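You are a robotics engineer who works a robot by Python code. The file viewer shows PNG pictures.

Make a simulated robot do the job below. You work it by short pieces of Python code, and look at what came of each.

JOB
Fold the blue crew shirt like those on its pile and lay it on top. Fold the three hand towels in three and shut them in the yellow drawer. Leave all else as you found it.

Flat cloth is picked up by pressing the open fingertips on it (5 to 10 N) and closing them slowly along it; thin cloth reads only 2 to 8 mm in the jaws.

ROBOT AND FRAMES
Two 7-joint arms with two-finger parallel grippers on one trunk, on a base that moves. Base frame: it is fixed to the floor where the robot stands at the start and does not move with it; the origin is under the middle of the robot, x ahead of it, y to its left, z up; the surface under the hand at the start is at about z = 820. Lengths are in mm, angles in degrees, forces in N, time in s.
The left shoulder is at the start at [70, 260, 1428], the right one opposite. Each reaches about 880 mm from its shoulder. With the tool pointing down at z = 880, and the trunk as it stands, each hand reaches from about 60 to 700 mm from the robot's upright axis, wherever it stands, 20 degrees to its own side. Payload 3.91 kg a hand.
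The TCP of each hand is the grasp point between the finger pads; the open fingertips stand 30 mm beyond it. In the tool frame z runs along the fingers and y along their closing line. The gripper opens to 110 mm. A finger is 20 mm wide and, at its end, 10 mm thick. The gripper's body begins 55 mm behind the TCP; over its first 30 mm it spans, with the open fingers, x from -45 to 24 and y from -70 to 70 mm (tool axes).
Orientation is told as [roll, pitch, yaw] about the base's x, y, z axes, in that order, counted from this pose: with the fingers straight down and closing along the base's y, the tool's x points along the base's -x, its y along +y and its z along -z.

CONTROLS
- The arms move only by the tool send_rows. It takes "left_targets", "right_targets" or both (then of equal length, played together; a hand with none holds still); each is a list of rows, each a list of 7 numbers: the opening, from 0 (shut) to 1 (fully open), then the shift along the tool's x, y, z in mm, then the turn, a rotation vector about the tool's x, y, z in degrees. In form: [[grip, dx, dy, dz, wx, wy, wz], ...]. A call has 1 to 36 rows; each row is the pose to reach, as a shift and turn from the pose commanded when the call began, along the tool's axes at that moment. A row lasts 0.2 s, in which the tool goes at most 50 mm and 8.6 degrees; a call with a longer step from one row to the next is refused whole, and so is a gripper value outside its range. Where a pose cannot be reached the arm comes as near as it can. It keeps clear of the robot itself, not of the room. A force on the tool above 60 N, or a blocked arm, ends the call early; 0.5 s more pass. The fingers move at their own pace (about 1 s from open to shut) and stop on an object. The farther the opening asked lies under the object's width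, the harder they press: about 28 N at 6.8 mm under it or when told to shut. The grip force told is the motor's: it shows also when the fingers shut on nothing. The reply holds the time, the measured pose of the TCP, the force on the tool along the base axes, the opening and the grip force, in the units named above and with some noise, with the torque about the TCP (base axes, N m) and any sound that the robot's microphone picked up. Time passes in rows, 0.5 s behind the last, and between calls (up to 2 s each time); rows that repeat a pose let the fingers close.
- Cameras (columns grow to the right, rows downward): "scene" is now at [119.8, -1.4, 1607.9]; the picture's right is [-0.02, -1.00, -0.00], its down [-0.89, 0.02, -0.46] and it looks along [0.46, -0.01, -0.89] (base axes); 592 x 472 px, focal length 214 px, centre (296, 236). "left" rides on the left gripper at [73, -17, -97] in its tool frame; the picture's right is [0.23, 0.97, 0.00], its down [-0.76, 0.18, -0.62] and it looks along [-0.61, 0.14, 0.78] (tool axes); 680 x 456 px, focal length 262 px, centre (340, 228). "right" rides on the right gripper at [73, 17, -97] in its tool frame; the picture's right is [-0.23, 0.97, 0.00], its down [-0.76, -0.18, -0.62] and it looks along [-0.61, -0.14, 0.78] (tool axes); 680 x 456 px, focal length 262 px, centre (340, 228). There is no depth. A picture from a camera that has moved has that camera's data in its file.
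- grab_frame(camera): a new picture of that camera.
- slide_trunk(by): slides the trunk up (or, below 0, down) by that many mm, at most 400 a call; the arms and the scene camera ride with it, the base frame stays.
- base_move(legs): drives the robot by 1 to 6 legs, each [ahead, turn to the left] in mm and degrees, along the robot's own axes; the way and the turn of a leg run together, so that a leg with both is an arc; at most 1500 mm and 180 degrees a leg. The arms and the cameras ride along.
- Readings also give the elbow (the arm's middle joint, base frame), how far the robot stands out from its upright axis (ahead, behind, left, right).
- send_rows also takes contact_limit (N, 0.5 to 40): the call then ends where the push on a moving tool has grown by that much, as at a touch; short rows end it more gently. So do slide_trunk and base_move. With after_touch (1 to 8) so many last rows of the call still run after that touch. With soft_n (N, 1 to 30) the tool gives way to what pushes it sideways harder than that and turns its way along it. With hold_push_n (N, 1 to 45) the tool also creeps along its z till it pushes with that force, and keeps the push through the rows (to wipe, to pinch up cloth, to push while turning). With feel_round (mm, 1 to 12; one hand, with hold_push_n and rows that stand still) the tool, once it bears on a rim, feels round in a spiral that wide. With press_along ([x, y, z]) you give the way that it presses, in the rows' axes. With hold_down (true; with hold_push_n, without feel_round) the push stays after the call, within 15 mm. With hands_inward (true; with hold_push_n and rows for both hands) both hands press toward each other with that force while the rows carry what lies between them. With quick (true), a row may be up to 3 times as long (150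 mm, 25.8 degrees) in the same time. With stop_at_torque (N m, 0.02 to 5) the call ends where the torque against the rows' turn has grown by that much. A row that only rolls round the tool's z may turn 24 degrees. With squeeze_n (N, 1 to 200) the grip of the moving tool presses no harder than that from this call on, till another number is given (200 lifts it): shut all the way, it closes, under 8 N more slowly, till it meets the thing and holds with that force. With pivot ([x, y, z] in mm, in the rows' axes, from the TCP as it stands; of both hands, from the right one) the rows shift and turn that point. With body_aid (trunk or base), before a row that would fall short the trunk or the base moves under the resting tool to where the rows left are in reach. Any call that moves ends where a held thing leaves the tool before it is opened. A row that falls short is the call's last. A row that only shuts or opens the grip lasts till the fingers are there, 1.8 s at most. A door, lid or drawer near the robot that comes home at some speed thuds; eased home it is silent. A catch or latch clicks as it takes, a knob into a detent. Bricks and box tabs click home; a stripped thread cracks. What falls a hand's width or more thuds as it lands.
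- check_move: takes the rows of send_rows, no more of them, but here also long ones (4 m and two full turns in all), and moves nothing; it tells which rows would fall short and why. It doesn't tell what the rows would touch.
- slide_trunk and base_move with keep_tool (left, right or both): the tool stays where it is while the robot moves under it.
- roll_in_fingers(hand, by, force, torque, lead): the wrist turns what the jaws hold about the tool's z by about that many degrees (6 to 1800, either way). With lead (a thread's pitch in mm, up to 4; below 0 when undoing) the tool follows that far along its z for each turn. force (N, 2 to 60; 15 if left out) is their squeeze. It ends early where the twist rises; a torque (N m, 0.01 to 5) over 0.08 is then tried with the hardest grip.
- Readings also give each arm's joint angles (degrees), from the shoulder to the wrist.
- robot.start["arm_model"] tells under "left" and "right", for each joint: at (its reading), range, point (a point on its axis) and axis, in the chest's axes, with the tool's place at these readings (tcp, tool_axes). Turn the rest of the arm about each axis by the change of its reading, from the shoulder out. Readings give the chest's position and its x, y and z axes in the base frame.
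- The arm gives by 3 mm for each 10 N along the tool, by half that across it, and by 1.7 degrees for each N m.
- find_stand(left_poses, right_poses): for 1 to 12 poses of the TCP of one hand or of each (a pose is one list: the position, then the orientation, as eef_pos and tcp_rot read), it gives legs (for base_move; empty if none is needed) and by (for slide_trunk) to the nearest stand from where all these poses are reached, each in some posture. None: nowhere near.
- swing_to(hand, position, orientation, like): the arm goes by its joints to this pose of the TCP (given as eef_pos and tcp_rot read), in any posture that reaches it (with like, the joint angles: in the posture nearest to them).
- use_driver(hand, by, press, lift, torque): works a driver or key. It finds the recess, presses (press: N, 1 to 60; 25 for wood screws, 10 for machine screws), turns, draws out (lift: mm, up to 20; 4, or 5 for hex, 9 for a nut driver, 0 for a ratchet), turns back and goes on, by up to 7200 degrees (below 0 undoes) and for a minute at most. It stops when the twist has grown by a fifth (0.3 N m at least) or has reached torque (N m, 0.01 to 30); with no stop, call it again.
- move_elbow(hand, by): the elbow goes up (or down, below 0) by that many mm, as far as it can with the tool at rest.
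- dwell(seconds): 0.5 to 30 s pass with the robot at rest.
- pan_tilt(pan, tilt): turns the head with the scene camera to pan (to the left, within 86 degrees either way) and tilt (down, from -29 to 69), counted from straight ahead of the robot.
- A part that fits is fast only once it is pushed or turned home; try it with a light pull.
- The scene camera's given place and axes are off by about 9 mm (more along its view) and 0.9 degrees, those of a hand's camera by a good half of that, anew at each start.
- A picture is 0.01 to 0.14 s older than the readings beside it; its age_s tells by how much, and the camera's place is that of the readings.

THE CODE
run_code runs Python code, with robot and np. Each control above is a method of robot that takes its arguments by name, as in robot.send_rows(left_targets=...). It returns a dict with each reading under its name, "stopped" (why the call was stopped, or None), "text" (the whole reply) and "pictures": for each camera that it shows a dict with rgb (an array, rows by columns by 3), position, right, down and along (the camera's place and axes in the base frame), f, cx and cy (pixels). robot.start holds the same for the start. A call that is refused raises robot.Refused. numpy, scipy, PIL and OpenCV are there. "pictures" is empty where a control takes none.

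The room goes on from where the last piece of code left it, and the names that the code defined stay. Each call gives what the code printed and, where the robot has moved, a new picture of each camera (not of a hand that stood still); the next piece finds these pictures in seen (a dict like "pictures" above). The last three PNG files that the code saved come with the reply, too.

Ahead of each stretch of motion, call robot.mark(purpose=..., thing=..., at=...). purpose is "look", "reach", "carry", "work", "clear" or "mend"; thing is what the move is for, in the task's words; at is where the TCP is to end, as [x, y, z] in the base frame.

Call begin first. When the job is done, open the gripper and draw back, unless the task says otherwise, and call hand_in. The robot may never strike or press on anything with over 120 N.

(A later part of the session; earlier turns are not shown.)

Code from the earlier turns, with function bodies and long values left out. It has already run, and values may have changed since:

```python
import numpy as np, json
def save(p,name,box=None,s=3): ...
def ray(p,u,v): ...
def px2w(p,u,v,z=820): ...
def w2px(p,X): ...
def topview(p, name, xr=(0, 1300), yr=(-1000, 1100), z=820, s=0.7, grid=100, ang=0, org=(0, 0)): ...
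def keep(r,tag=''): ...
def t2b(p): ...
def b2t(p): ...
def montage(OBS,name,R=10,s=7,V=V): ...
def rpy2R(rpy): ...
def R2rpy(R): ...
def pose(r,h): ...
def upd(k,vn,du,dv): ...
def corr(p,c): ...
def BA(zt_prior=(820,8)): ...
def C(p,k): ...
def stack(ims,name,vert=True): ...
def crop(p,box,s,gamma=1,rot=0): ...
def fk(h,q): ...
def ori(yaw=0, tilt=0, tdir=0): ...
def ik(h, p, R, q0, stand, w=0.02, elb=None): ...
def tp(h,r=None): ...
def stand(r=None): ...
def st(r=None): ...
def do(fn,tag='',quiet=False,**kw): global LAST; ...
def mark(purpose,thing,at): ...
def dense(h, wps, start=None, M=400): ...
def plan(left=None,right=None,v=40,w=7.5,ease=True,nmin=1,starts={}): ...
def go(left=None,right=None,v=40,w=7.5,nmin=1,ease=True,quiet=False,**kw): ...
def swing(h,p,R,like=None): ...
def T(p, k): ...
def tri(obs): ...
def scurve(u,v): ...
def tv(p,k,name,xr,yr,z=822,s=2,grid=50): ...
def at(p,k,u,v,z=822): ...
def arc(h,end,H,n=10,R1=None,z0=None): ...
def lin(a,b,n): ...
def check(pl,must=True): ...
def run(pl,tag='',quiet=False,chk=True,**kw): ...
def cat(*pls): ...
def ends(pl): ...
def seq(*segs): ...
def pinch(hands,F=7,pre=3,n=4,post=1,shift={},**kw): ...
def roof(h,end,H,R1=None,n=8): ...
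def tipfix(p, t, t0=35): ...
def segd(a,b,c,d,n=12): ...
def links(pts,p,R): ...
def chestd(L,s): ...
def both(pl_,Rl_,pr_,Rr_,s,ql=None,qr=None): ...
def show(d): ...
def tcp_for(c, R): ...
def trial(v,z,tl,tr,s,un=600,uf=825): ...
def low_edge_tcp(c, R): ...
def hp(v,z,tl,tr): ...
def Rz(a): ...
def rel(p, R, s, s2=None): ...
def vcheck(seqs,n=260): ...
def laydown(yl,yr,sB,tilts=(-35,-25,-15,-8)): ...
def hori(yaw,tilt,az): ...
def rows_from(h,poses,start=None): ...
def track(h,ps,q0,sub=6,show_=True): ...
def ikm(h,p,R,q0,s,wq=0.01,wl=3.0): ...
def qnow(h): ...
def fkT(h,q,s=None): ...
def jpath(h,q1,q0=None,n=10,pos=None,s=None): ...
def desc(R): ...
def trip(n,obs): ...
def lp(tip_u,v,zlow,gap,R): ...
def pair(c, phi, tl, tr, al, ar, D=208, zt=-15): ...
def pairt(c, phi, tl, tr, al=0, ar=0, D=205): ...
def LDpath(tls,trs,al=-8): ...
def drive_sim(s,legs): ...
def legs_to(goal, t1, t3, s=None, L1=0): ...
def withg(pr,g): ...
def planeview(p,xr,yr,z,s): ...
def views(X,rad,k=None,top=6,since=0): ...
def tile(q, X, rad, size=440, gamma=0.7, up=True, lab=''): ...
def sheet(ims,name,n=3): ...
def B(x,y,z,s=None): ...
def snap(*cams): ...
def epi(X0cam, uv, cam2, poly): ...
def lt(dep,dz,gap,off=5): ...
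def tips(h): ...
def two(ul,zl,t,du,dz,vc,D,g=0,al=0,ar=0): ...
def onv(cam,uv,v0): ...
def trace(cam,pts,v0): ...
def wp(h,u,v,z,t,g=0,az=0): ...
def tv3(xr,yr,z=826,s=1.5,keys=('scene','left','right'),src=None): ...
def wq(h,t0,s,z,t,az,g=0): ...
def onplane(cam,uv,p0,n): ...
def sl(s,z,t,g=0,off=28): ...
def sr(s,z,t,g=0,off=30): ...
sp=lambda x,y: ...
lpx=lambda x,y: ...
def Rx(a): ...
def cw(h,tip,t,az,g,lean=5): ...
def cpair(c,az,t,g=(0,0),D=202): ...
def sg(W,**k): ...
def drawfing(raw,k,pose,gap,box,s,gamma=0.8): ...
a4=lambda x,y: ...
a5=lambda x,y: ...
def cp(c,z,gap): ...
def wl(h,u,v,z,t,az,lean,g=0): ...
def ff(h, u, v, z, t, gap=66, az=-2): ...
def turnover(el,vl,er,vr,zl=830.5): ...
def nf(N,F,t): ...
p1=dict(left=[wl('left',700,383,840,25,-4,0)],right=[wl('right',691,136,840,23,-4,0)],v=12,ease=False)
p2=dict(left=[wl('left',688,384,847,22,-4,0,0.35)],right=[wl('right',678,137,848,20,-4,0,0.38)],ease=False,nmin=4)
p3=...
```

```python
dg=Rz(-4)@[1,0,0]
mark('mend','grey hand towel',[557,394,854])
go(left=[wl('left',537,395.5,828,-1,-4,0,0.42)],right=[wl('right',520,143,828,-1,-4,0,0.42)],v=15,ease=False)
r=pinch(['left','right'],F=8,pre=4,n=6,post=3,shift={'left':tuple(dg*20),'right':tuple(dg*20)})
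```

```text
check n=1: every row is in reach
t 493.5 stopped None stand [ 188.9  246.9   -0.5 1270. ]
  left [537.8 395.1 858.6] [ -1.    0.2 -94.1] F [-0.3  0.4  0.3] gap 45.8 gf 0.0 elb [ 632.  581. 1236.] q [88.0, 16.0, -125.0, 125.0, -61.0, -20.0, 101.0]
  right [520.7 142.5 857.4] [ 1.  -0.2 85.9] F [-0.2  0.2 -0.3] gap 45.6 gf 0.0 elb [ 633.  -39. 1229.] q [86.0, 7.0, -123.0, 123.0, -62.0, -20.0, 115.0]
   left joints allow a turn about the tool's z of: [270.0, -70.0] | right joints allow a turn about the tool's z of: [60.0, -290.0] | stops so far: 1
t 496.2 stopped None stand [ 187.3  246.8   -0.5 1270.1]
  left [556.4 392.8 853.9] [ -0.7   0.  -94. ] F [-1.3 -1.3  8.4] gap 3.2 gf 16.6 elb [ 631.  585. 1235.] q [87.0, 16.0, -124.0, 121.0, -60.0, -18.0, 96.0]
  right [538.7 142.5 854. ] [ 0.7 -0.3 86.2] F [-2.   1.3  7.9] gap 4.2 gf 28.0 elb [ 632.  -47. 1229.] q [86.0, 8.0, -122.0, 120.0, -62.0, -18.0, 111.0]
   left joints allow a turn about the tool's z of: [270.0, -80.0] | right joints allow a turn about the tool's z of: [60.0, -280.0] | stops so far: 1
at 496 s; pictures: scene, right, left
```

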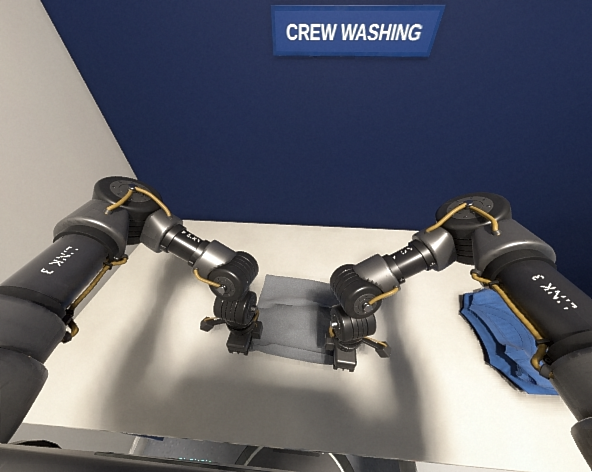

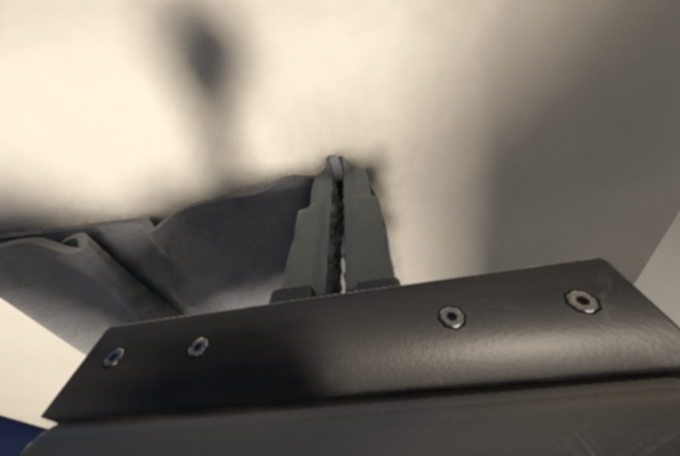

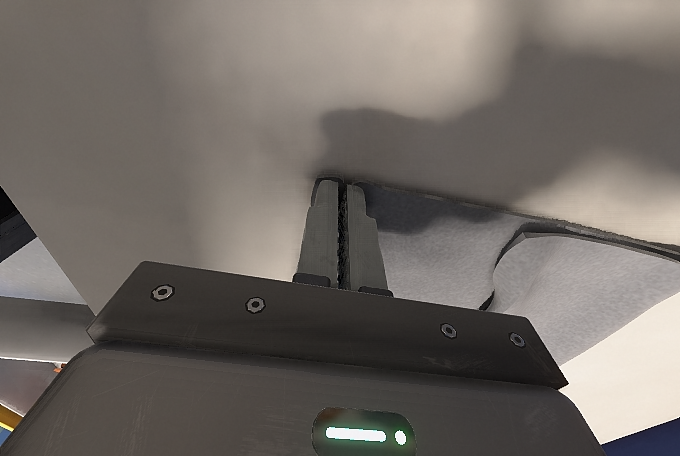

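```python
P_=[(565,870,-2,-4),(590,980,-8,-3),(570,1120,-16,-1),(510,1225,-24,0),(462,1262,-26,0)]
Lw=[wl('left',u+du,v,z,t,az,0) for (u,z,t,az),v,du in zip(P_,(391,386,378,372,371),(8,6,3,0,0))]
Rw=[wl('right',u-du,v,z,t,az,0) for (u,z,t,az),v,du in zip(P_,(142,137,129,123,122),(8,6,3,0,0))]
mark('mend','grey hand towel',Lw[-1][0])
r=go(left=Lw,right=Rw,v=38)
```

```text
check n=15: every row is in reach
t 500.4 stopped None stand [ 189.1  246.9   -0.5 1271.1]
  left [ 478.5  371.9 1285.9] [-26.4   0.  -90.1] F [-2.1  1.1 -0.6] gap 2.8 gf 15.5 elb [ 517.  635. 1520.] q [135.0, 25.0, -92.0, 124.0, -65.0, 68.0, 115.0]
  right [ 478.   122.4 1286.4] [26.   0.1 89.6] F [-0.4  1.  -1. ] gap 4.0 gf 27.9 elb [ 513. -140. 1521.] q [134.0, 24.0, -92.0, 123.0, -66.0, 68.0, 114.0]
   left joints allow a turn about the tool's z of: [290.0, -50.0] | right joints allow a turn about the tool's z of: [60.0, -290.0] | stops so far: 1
at 501 s; pictures: scene, right, left
```

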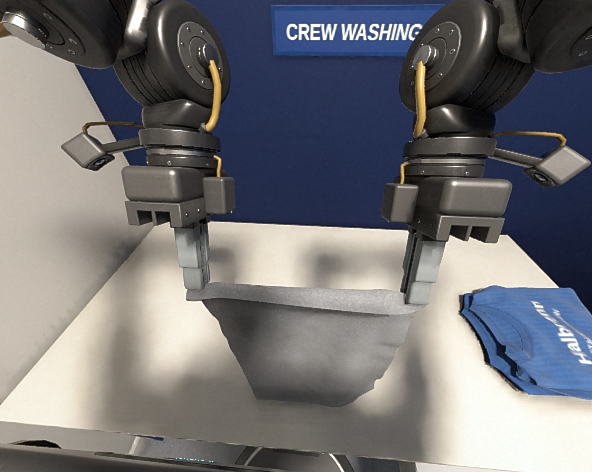

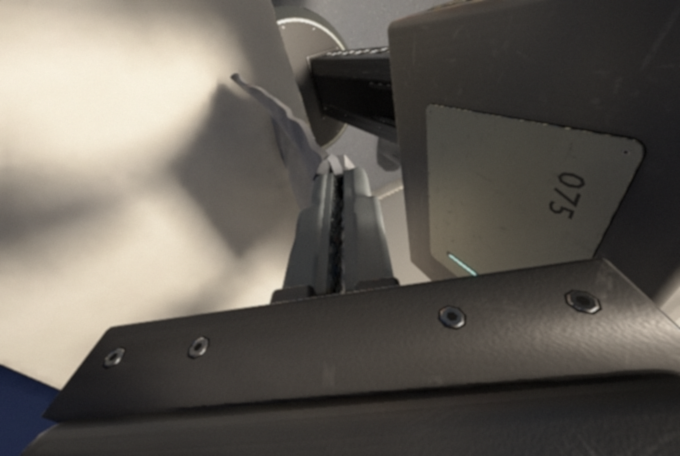

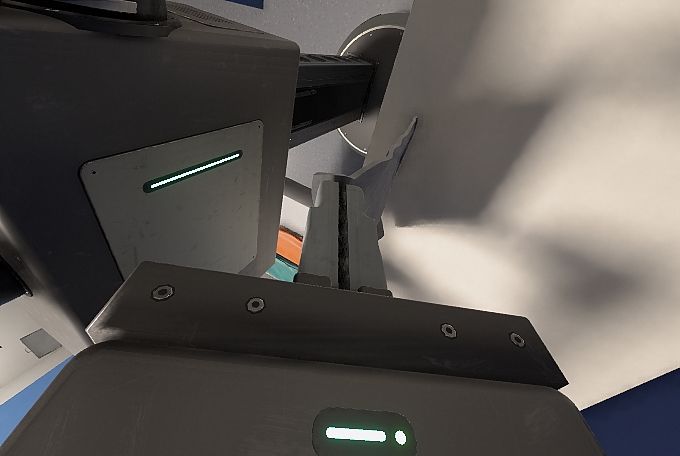

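```python
S,L,R_=T(seen['scene'],'S'),T(seen['left'],'L'),T(seen['right'],'R')
bl=trip('bottom left',[(S,(256,399)),(L,(417,117))]); br=trip('bottom right',[(S,(356,400)),(R_,(233,76))])
print(tips('left'),tips('right'),np.linalg.norm(bl-tips('left')),np.linalg.norm(br-tips('right')))
stack([crop(seen['scene'],(175,275,445,420),3.6,0.8),crop(seen['right'],(210,60,370,210),3.5,0.7),crop(seen['left'],(300,100,440,240),3.6,0.7)],'g3.png',False)
```

```text
bottom left [433.7 345.4 838.4] [[0.7, -0.8], [-0.5, -1.1]]
bottom right [455.2  91.3 773.9] [[1.5, 1.7], [-0.9, 2.6]]
[ 465.12528005  371.95895984 1259.02864719] [ 464.81617815  122.40524566 1259.43621968] 422.6646692787812 486.63375970789616
at 501 s; pictures: none, as the robot has not moved
```

View /workdir/runs/start0/g3.png

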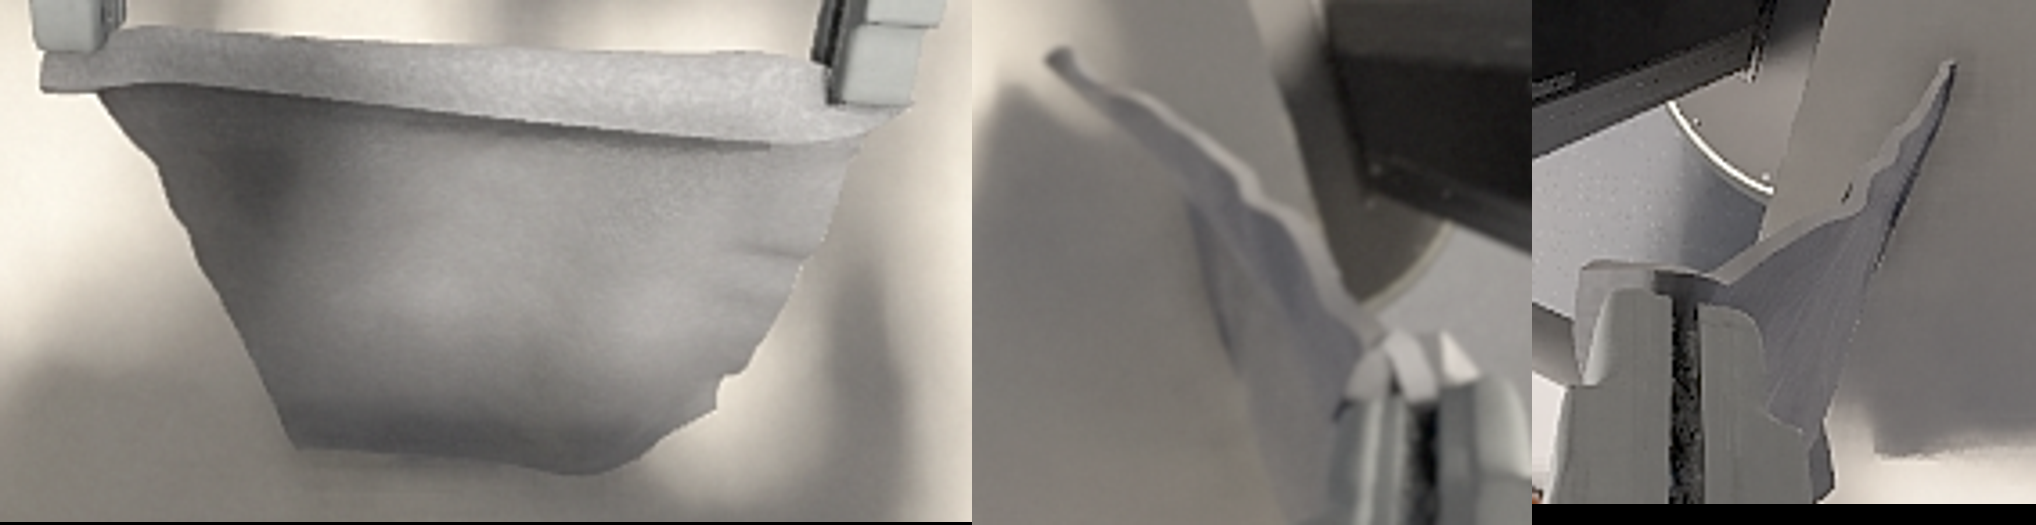

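```python
br=trip('bottom right',[(S,(373.6,388.9)),(R_,(233,76))]); print(np.linalg.norm(br-tips('right')),np.linalg.norm(br-bl))
```

```text
bottom right [460.7  79.7 892.9] [[-0.8, -0.9], [0.5, -1.4]]
369.04509168057683 272.60667680771786
at 501 s; pictures: none, as the robot has not moved
```

```python
P_=[(462,1245,-25,0,-18),(500,1212,-22,-2,-26),(600,1140,-15,-5,-26),(712,1058,-4,-8,-25),(808,982,9,-12,-23),(876,930,20,-16,-20)]
Lw=[wl('left',u,371,z,t,0,0) for u,z,t,du,dz in P_]; Rw=[wl('right',u+du,122.5,z+dz,t,0,0) for u,z,t,du,dz in P_]
mark('mend','grey hand towel',Lw[-1][0])
r=go(left=Lw,right=Rw,v=32)
```

```text
check n=19: every row is in reach
t 503.6 stopped stopped in row 5 (left hand): the held thing left the tool; the commanded pose is now the measured one stand [ 187.8  246.8   -0.5 1271.7]
  left [ 531.7  370.8 1223.7] [-20.1   0.2 -90.1] F [-1.7  1.9 -0.4] gap 0.0 gf 2.0 elb [ 545.  619. 1498.] q [130.0, 22.0, -99.0, 122.0, -69.0, 54.0, 106.0]
  right [ 528.2  122.3 1196.3] [20.1 -0.1 90.2] F [-0.4 -0.  -0.8] gap 4.0 gf 27.9 elb [ 552. -127. 1481.] q [126.0, 21.0, -100.0, 124.0, -67.0, 49.0, 107.0]
   left joints allow a turn about the tool's z of: [280.0, -60.0] | right joints allow a turn about the tool's z of: [60.0, -280.0] | stops so far: 1 | stopped in row 5 (left hand): the held thing left the tool; the commanded pose is now the measured one
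at 504 s; pictures: scene, right, left
```

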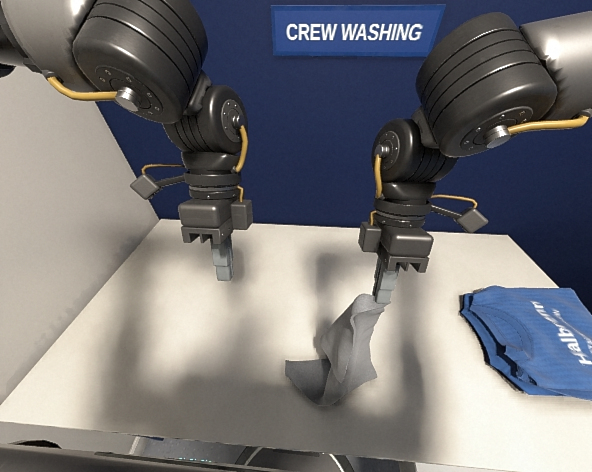

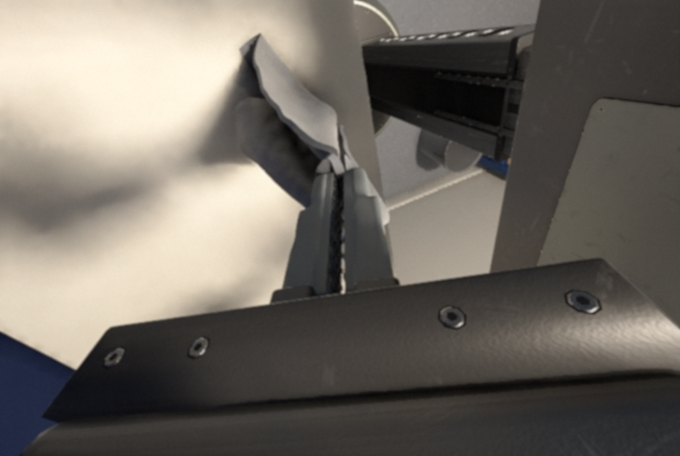

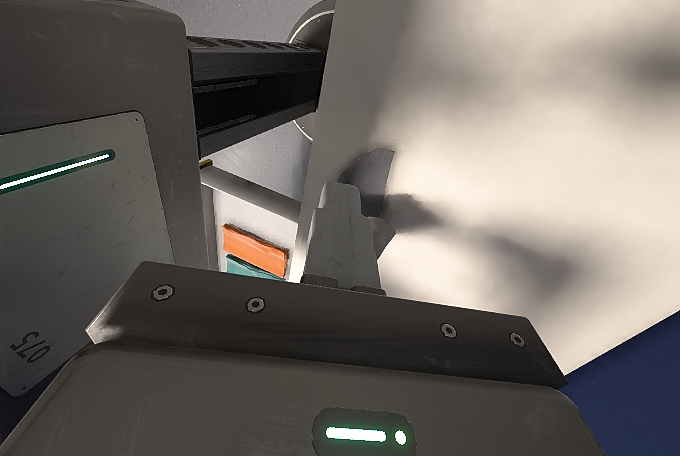

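```python
tv3((440,940),(50,440),z=824,s=1.6)
```

```text
at 504 s; pictures: t.png
```

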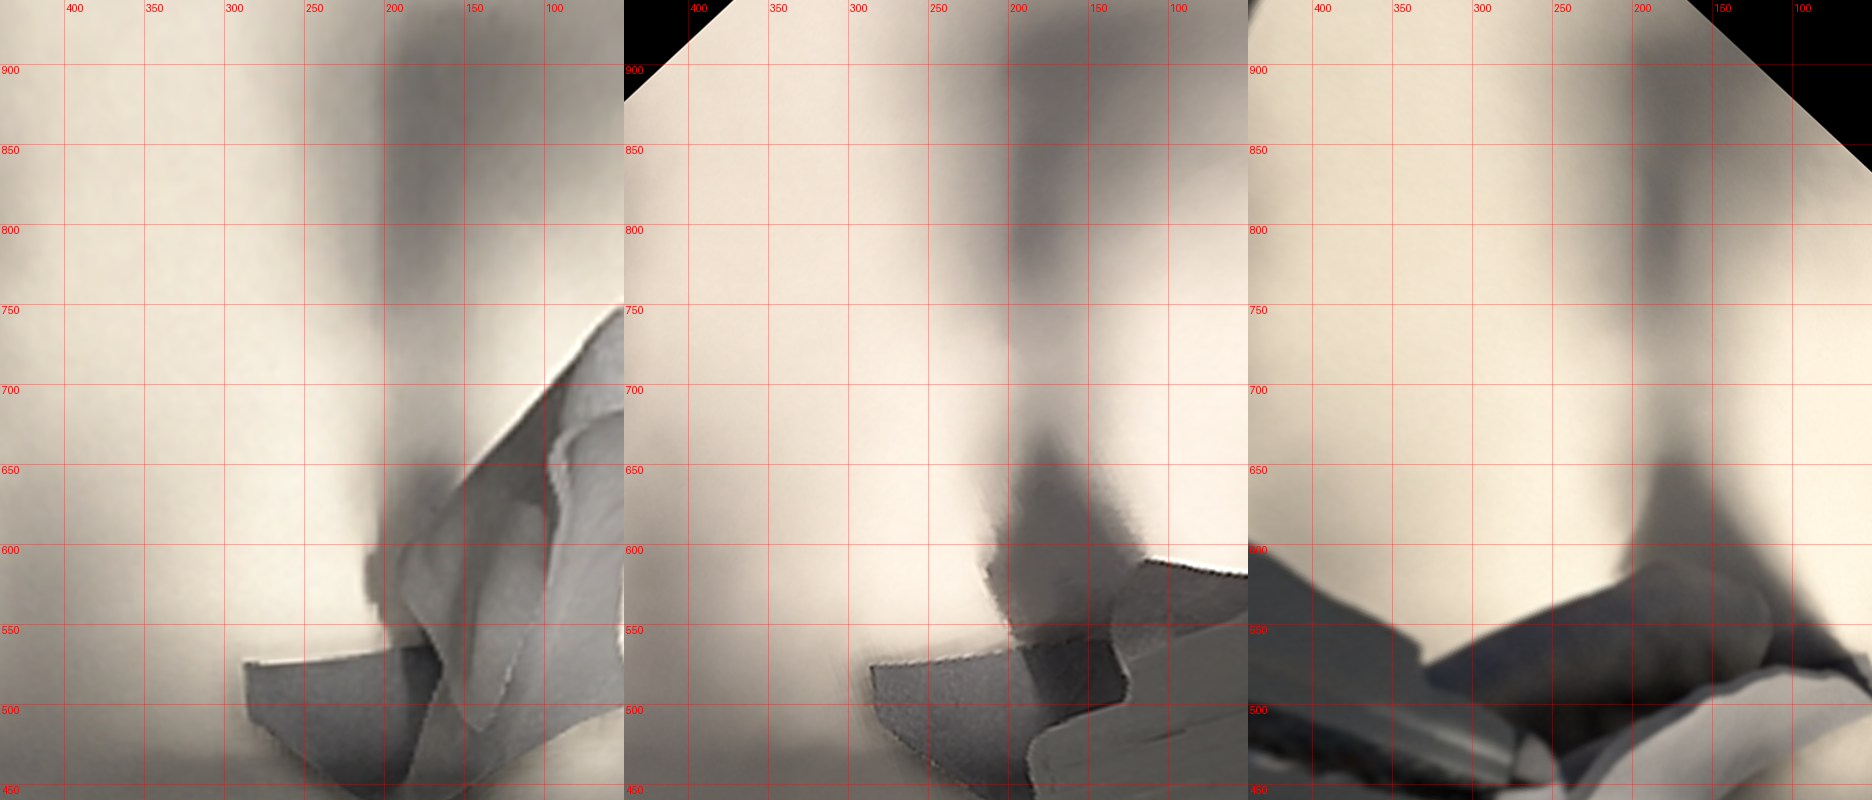

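```python
G5=dict(seen); S,L,R_=T(seen['scene'],'S'),T(seen['left'],'L'),T(seen['right'],'R')
print(tips('right'),tips('left'))
stack([crop(seen['scene'],(275,280,405,415),7.5,0.8),crop(seen['right'],(220,20,410,250),4.4,0.7)],'g4.png',False)
```

```text
[ 517.84396506  122.34557891 1168.12721535] [ 521.35241027  370.93628237 1195.52734408]
at 504 s; pictures: g4.png
```

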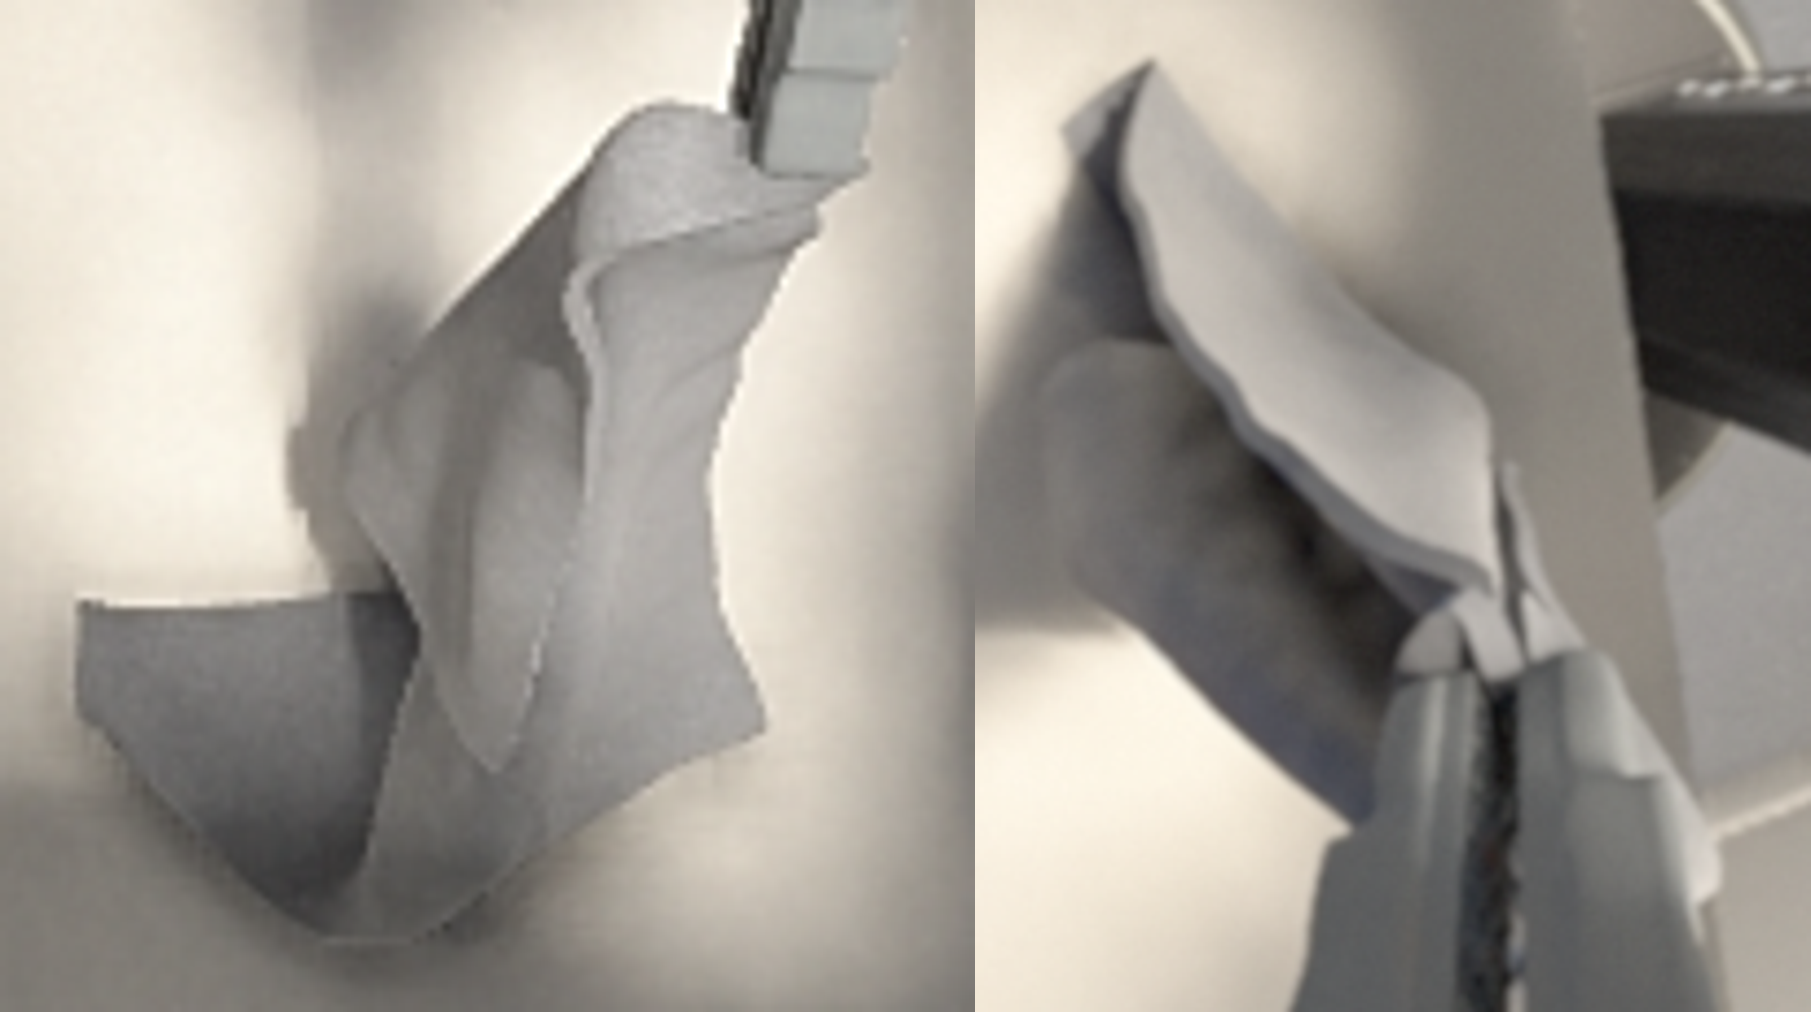

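View /workdir/runs/start0/g4.png

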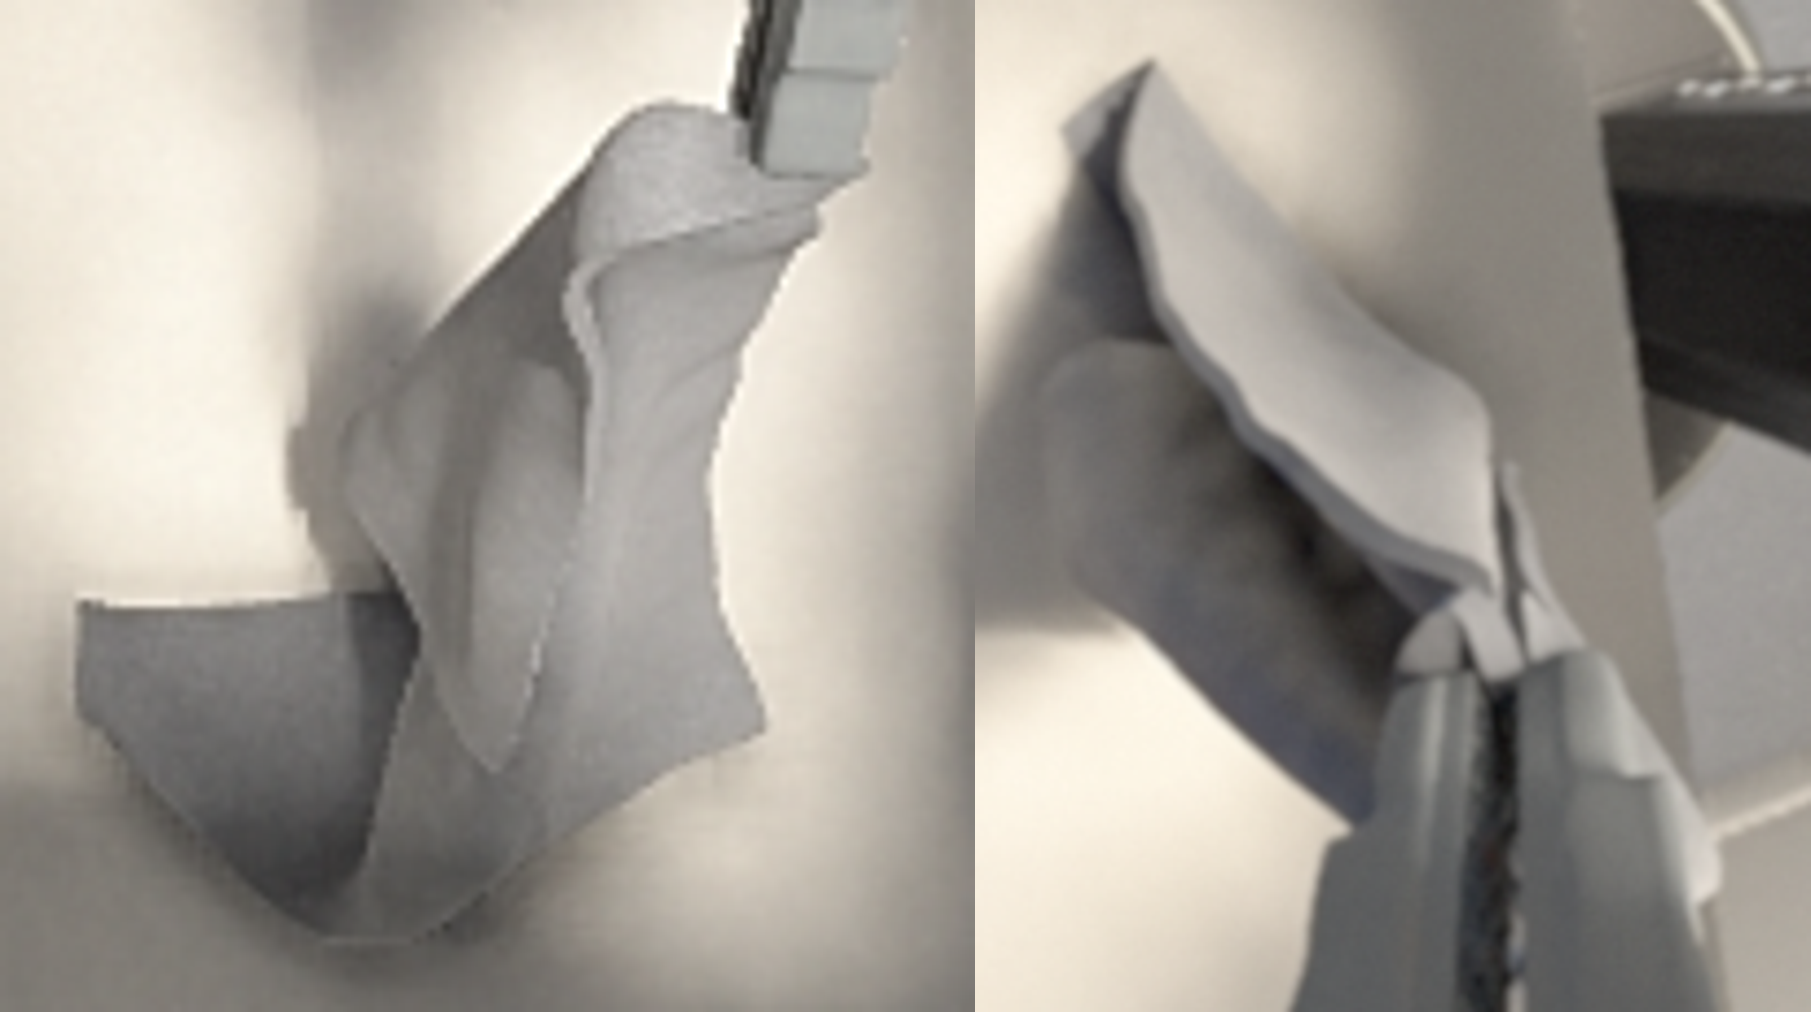

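```python
import inspect
raw={k:robot.grab_frame(camera=k)['pictures'][k] for k in ('scene','left','right')}
H0=raw
crop(raw['scene'],(180,150,480,472),3,0.8).save('a.png')
crop(raw['left'],(0,0,680,456),1.6,0.8).save('b.png')
crop(raw['right'],(0,0,680,456),1.6,0.8).save('c.png')
print(tips('left'),tips('right'),stand())
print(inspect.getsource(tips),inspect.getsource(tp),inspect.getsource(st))
```

```text
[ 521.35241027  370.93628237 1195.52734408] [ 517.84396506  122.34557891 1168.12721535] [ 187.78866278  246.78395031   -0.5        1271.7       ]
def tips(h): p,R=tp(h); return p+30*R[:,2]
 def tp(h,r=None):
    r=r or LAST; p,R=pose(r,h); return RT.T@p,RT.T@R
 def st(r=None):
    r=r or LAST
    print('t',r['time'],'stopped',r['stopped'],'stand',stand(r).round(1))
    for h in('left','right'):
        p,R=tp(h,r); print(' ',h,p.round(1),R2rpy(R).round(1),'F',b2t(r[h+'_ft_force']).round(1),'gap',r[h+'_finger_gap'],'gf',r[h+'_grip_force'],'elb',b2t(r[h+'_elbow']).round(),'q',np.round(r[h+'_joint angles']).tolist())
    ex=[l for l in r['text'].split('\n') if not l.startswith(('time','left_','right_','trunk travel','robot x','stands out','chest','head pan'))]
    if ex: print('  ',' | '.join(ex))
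at 508 s; pictures: a.png, b.png, c.png
```

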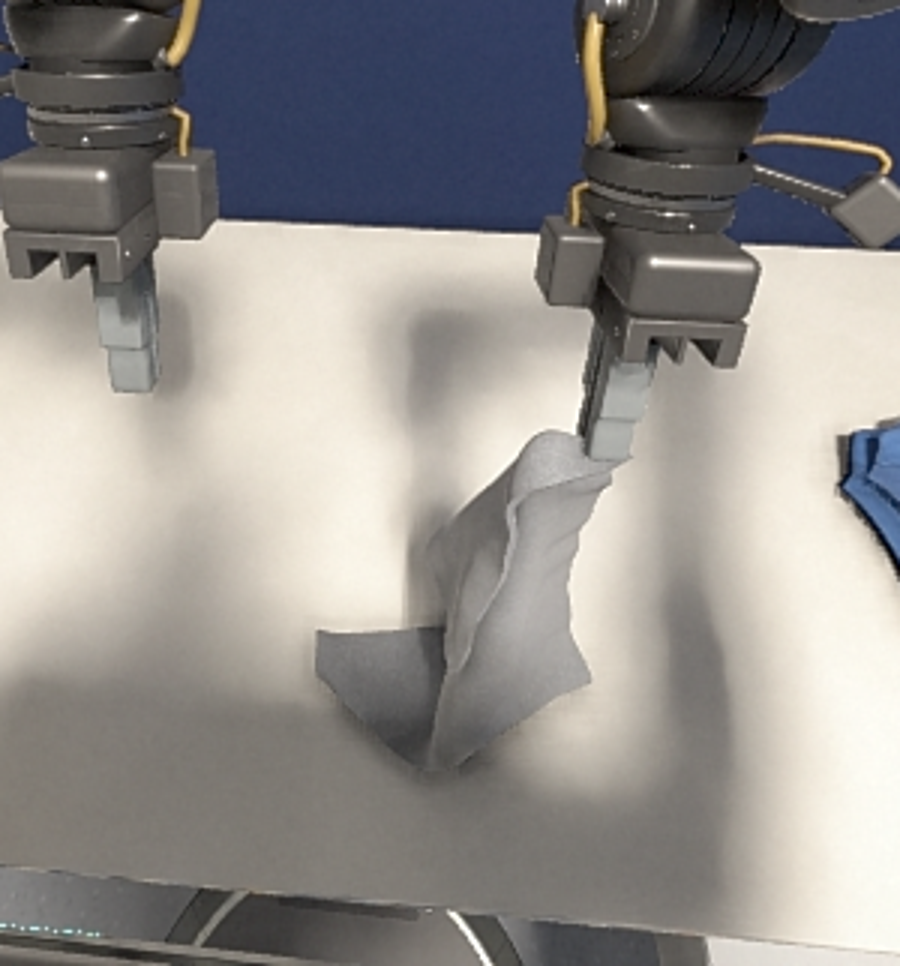

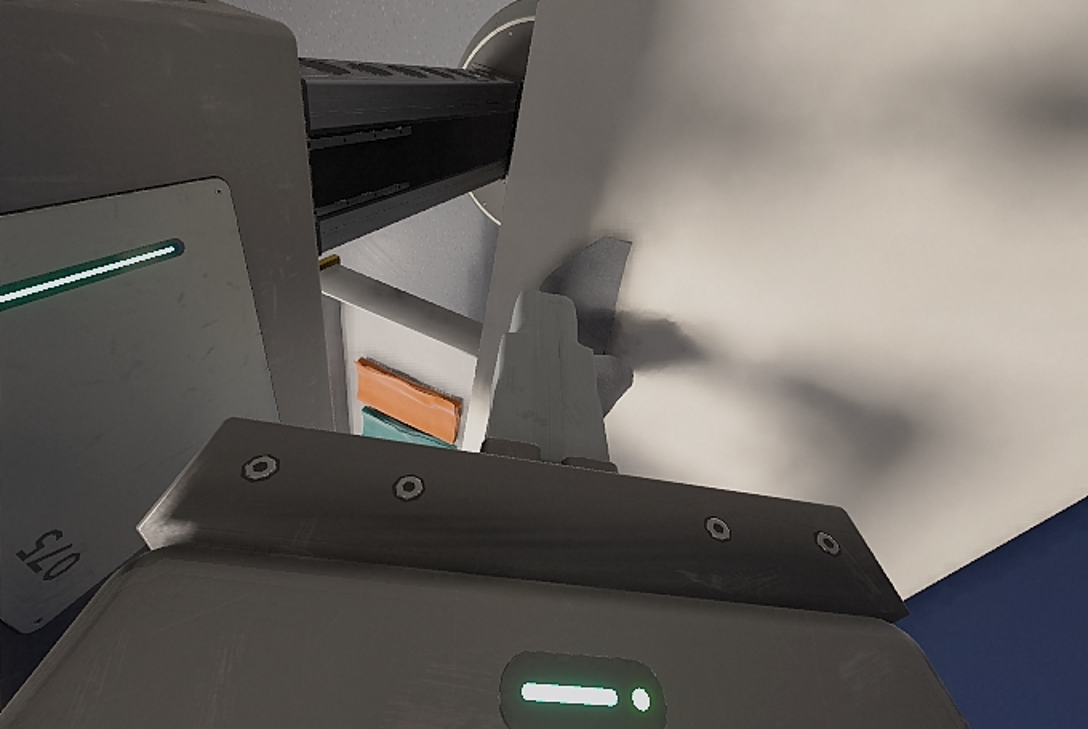

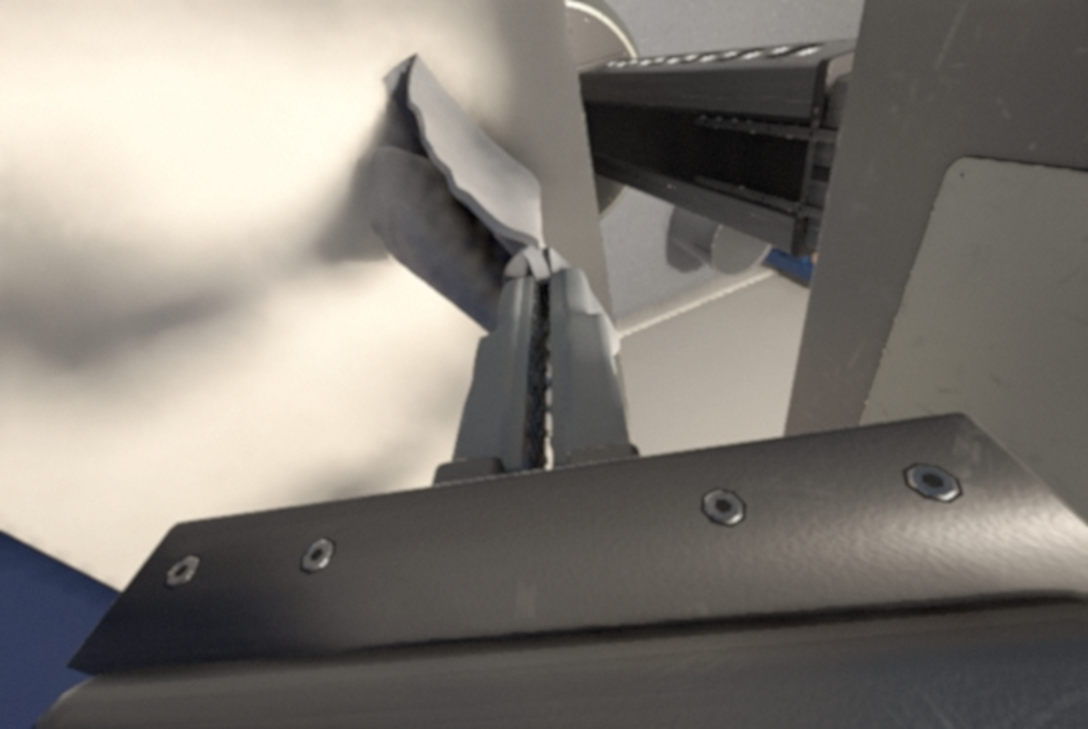

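```python
def avg(k,n=6):
    ps=[robot.grab_frame(camera=k)['pictures'][k] for _ in range(n)]
    p=dict(ps[-1]); p['rgb']=np.mean([q['rgb'].astype(float) for q in ps],0).astype(np.uint8); return p
H0={k:avg(k,4) for k in ('scene','left','right')}
print(type(G5), list(G5.keys()) if isinstance(G5,dict) else len(G5))
g=G5['scene'] if isinstance(G5,dict) else G5[0]
stack([crop(g,(270,270,410,420),6,1.0),crop(H0['scene'],(270,270,410,420),6,1.0)],'a.png',False)
crop(H0['right'],(200,10,420,240),5,0.8).save('b.png')
crop(H0['left'],(290,120,430,290),6,0.7).save('c.png')
```

```text
<class 'dict'> ['scene', 'right', 'left']
at 508 s; pictures: a.png, b.png, c.png
```

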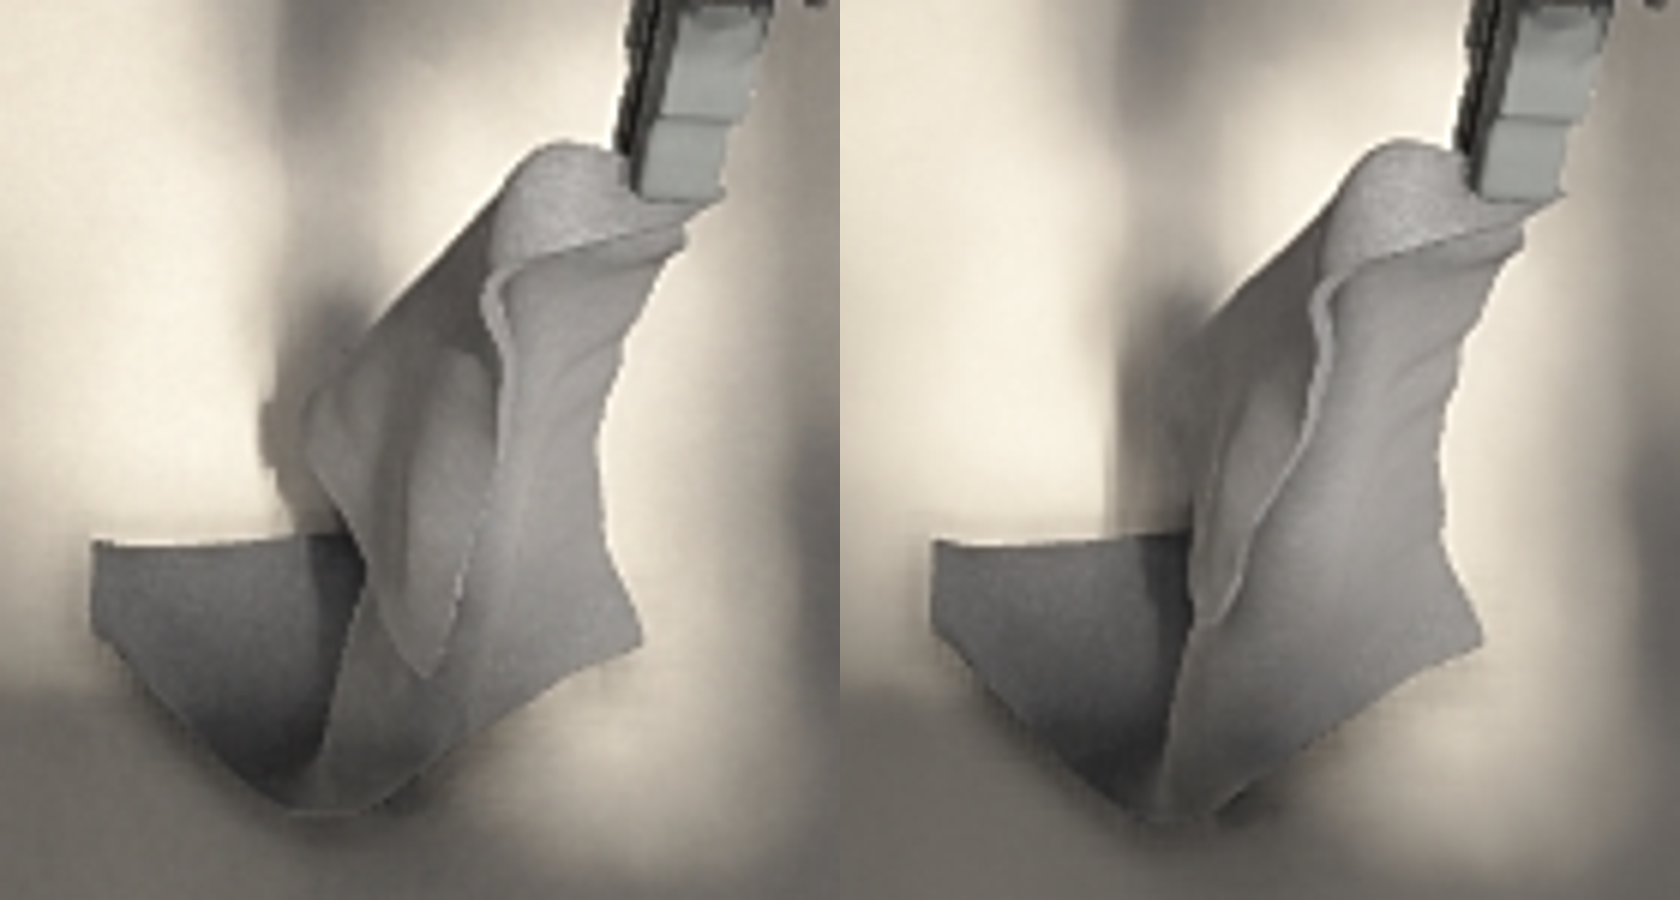

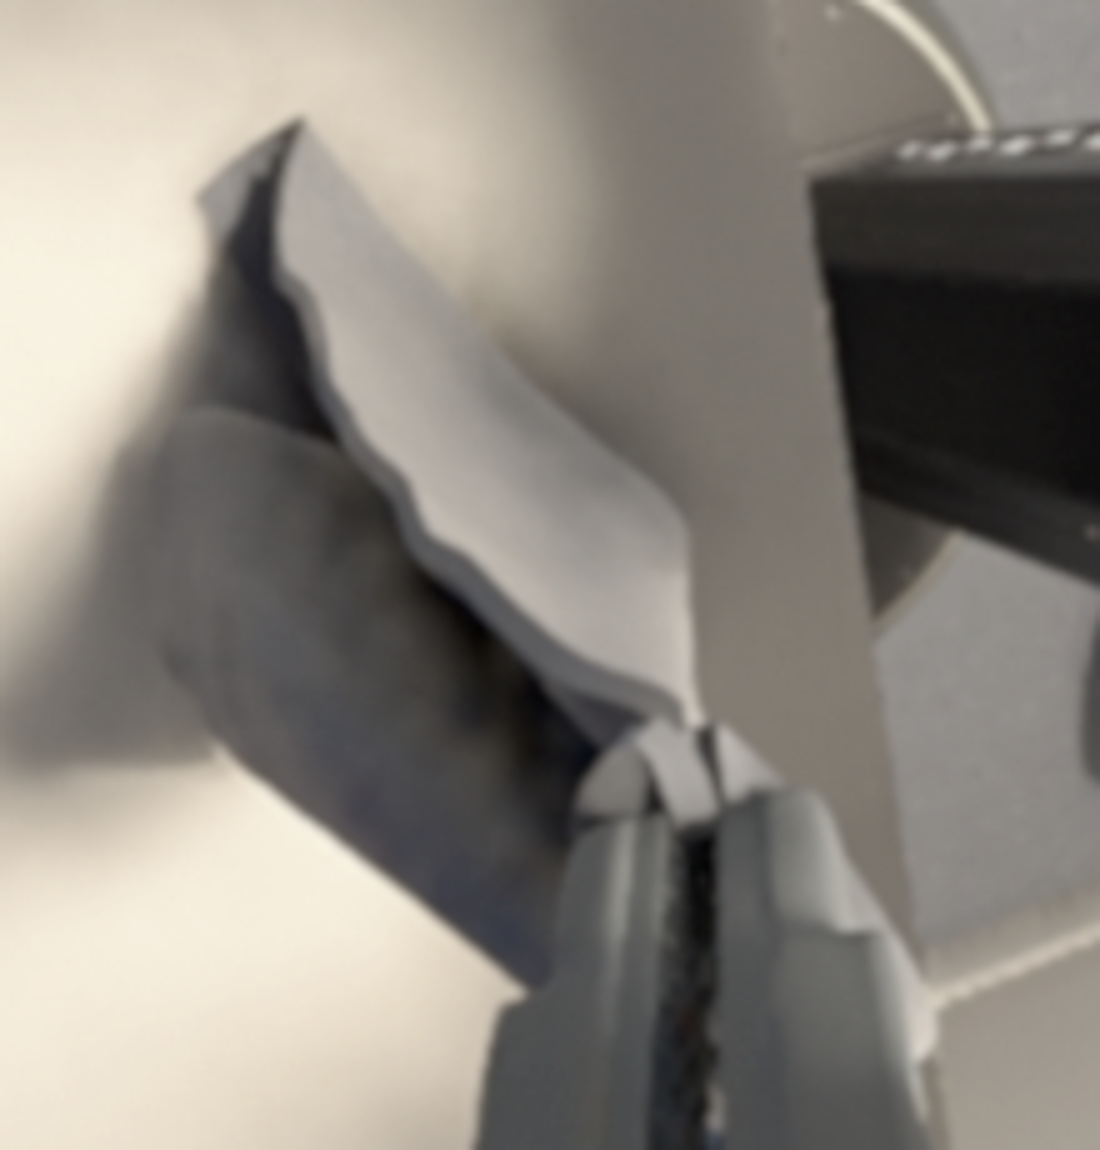

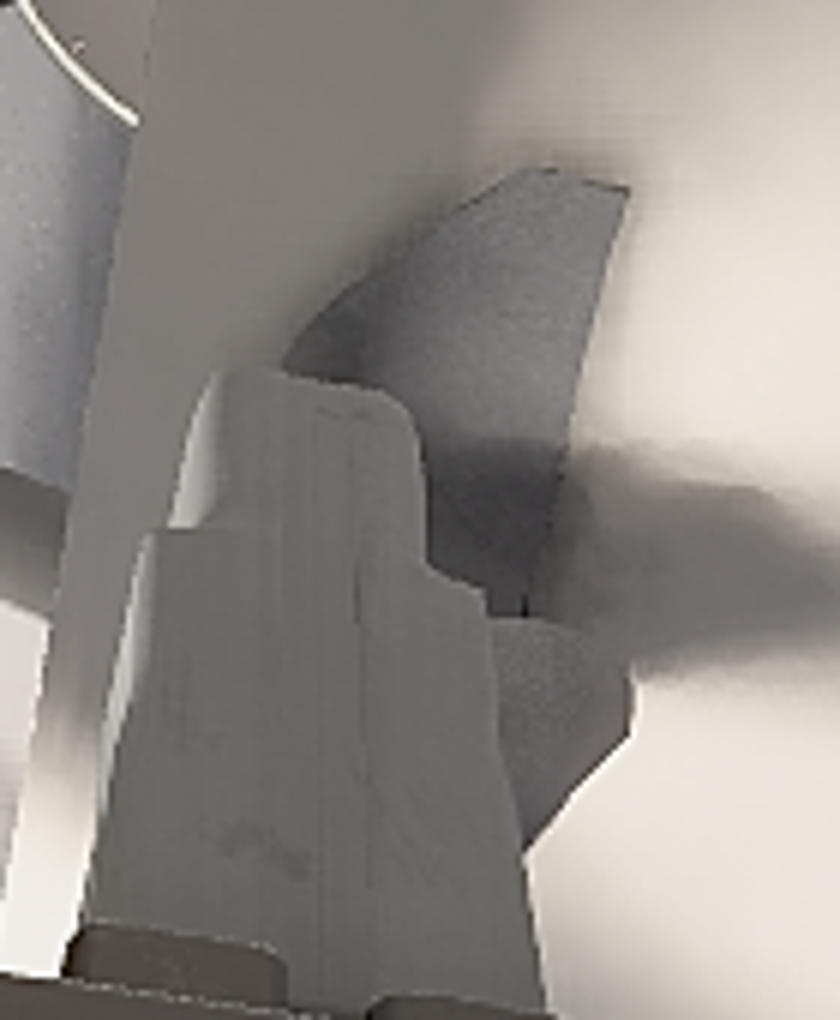

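```python
S=T(H0['scene'],'S'); Lc=T(H0['left'],'L'); Rc=T(H0['right'],'R')
def sp(x,y): return (270+(x-840)/6,270+y/6)
for z in (900,920,940,960): print(z,px2w(S,*sp(1205,628),z).round())
for nm,p in dict(opp=(935,545),opp2=(935,625),bot=(1165,820),le=(1190,535)).items(): print(nm,px2w(S,*sp(*p),823).round())
def rp(x,y): return (200+x/5,10+y/5)
trip('longcorner',[(S,sp(1482,640)),(Rc,rp(302,120))])
trip('bottom',[(S,sp(1165,820)),(Rc,rp(685,520))])
def lp(x,y): return (290+x/6,120+y/6)
trip('opp',[(S,sp(935,545)),(Lc,lp(630,190))])
trip('opp2',[(S,sp(935,625)),(Lc,lp(535,170))])
trip('bulge',[(Rc,rp(170,640)),(Lc,lp(635,720))])
print(S['position'],Lc['position'],Rc['position'])
st()
```

```text
900 [479. 174. 900.]
920 [473. 176. 920.]
940 [468. 179. 940.]
960 [463. 181. 960.]
opp [524. 285. 823.]
opp2 [492. 282. 823.]
bot [431. 183. 823.]
le [536. 169. 823.]
longcorner [498.8  46.3 834.8] [[0.5, 0.4], [-0.3, 1.1]]
bottom [423.9 179.6 839.8] [[2.4, 2.6], [-1.6, 4.1]]
opp [524.7 284.9 821.2] [[0.2, -0.2], [-0.2, -0.3]]
opp2 [493.5 281.2 821.3] [[0.4, -0.4], [-0.3, -0.6]]
bulge [588.1 145.2 892.4] [[-2.6, 1.0], [-1.7, -0.8]]
[ 326.62236963  245.5969029  1471.52421334] [ 549.40565128  450.04819555 1323.34334095] [ 547.08653336   53.81730969 1284.94897159]
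t 503.6 stopped stopped in row 5 (left hand): the held thing left the tool; the commanded pose is now the measured one stand [ 187.8  246.8   -0.5 1271.7]
  left [ 531.7  370.8 1223.7] [-20.1   0.2 -90.1] F [-1.7  1.9 -0.4] gap 0.0 gf 2.0 elb [ 545.  619. 1498.] q [130.0, 22.0, -99.0, 122.0, -69.0, 54.0, 106.0]
  right [ 528.2  122.3 1196.3] [20.1 -0.1 90.2] F [-0.4 -0.  -0.8] gap 4.0 gf 27.9 elb [ 552. -127. 1481.] q [126.0, 21.0, -100.0, 124.0, -67.0, 49.0, 107.0]
   left joints allow a turn about the tool's z of: [280.0, -60.0] | right joints allow a turn about the tool's z of: [60.0, -280.0] | stops so far: 1 | stopped in row 5 (left hand): the held thing left the tool; the commanded pose is now the measured one
at 508 s; pictures: none, as the robot has not moved
```

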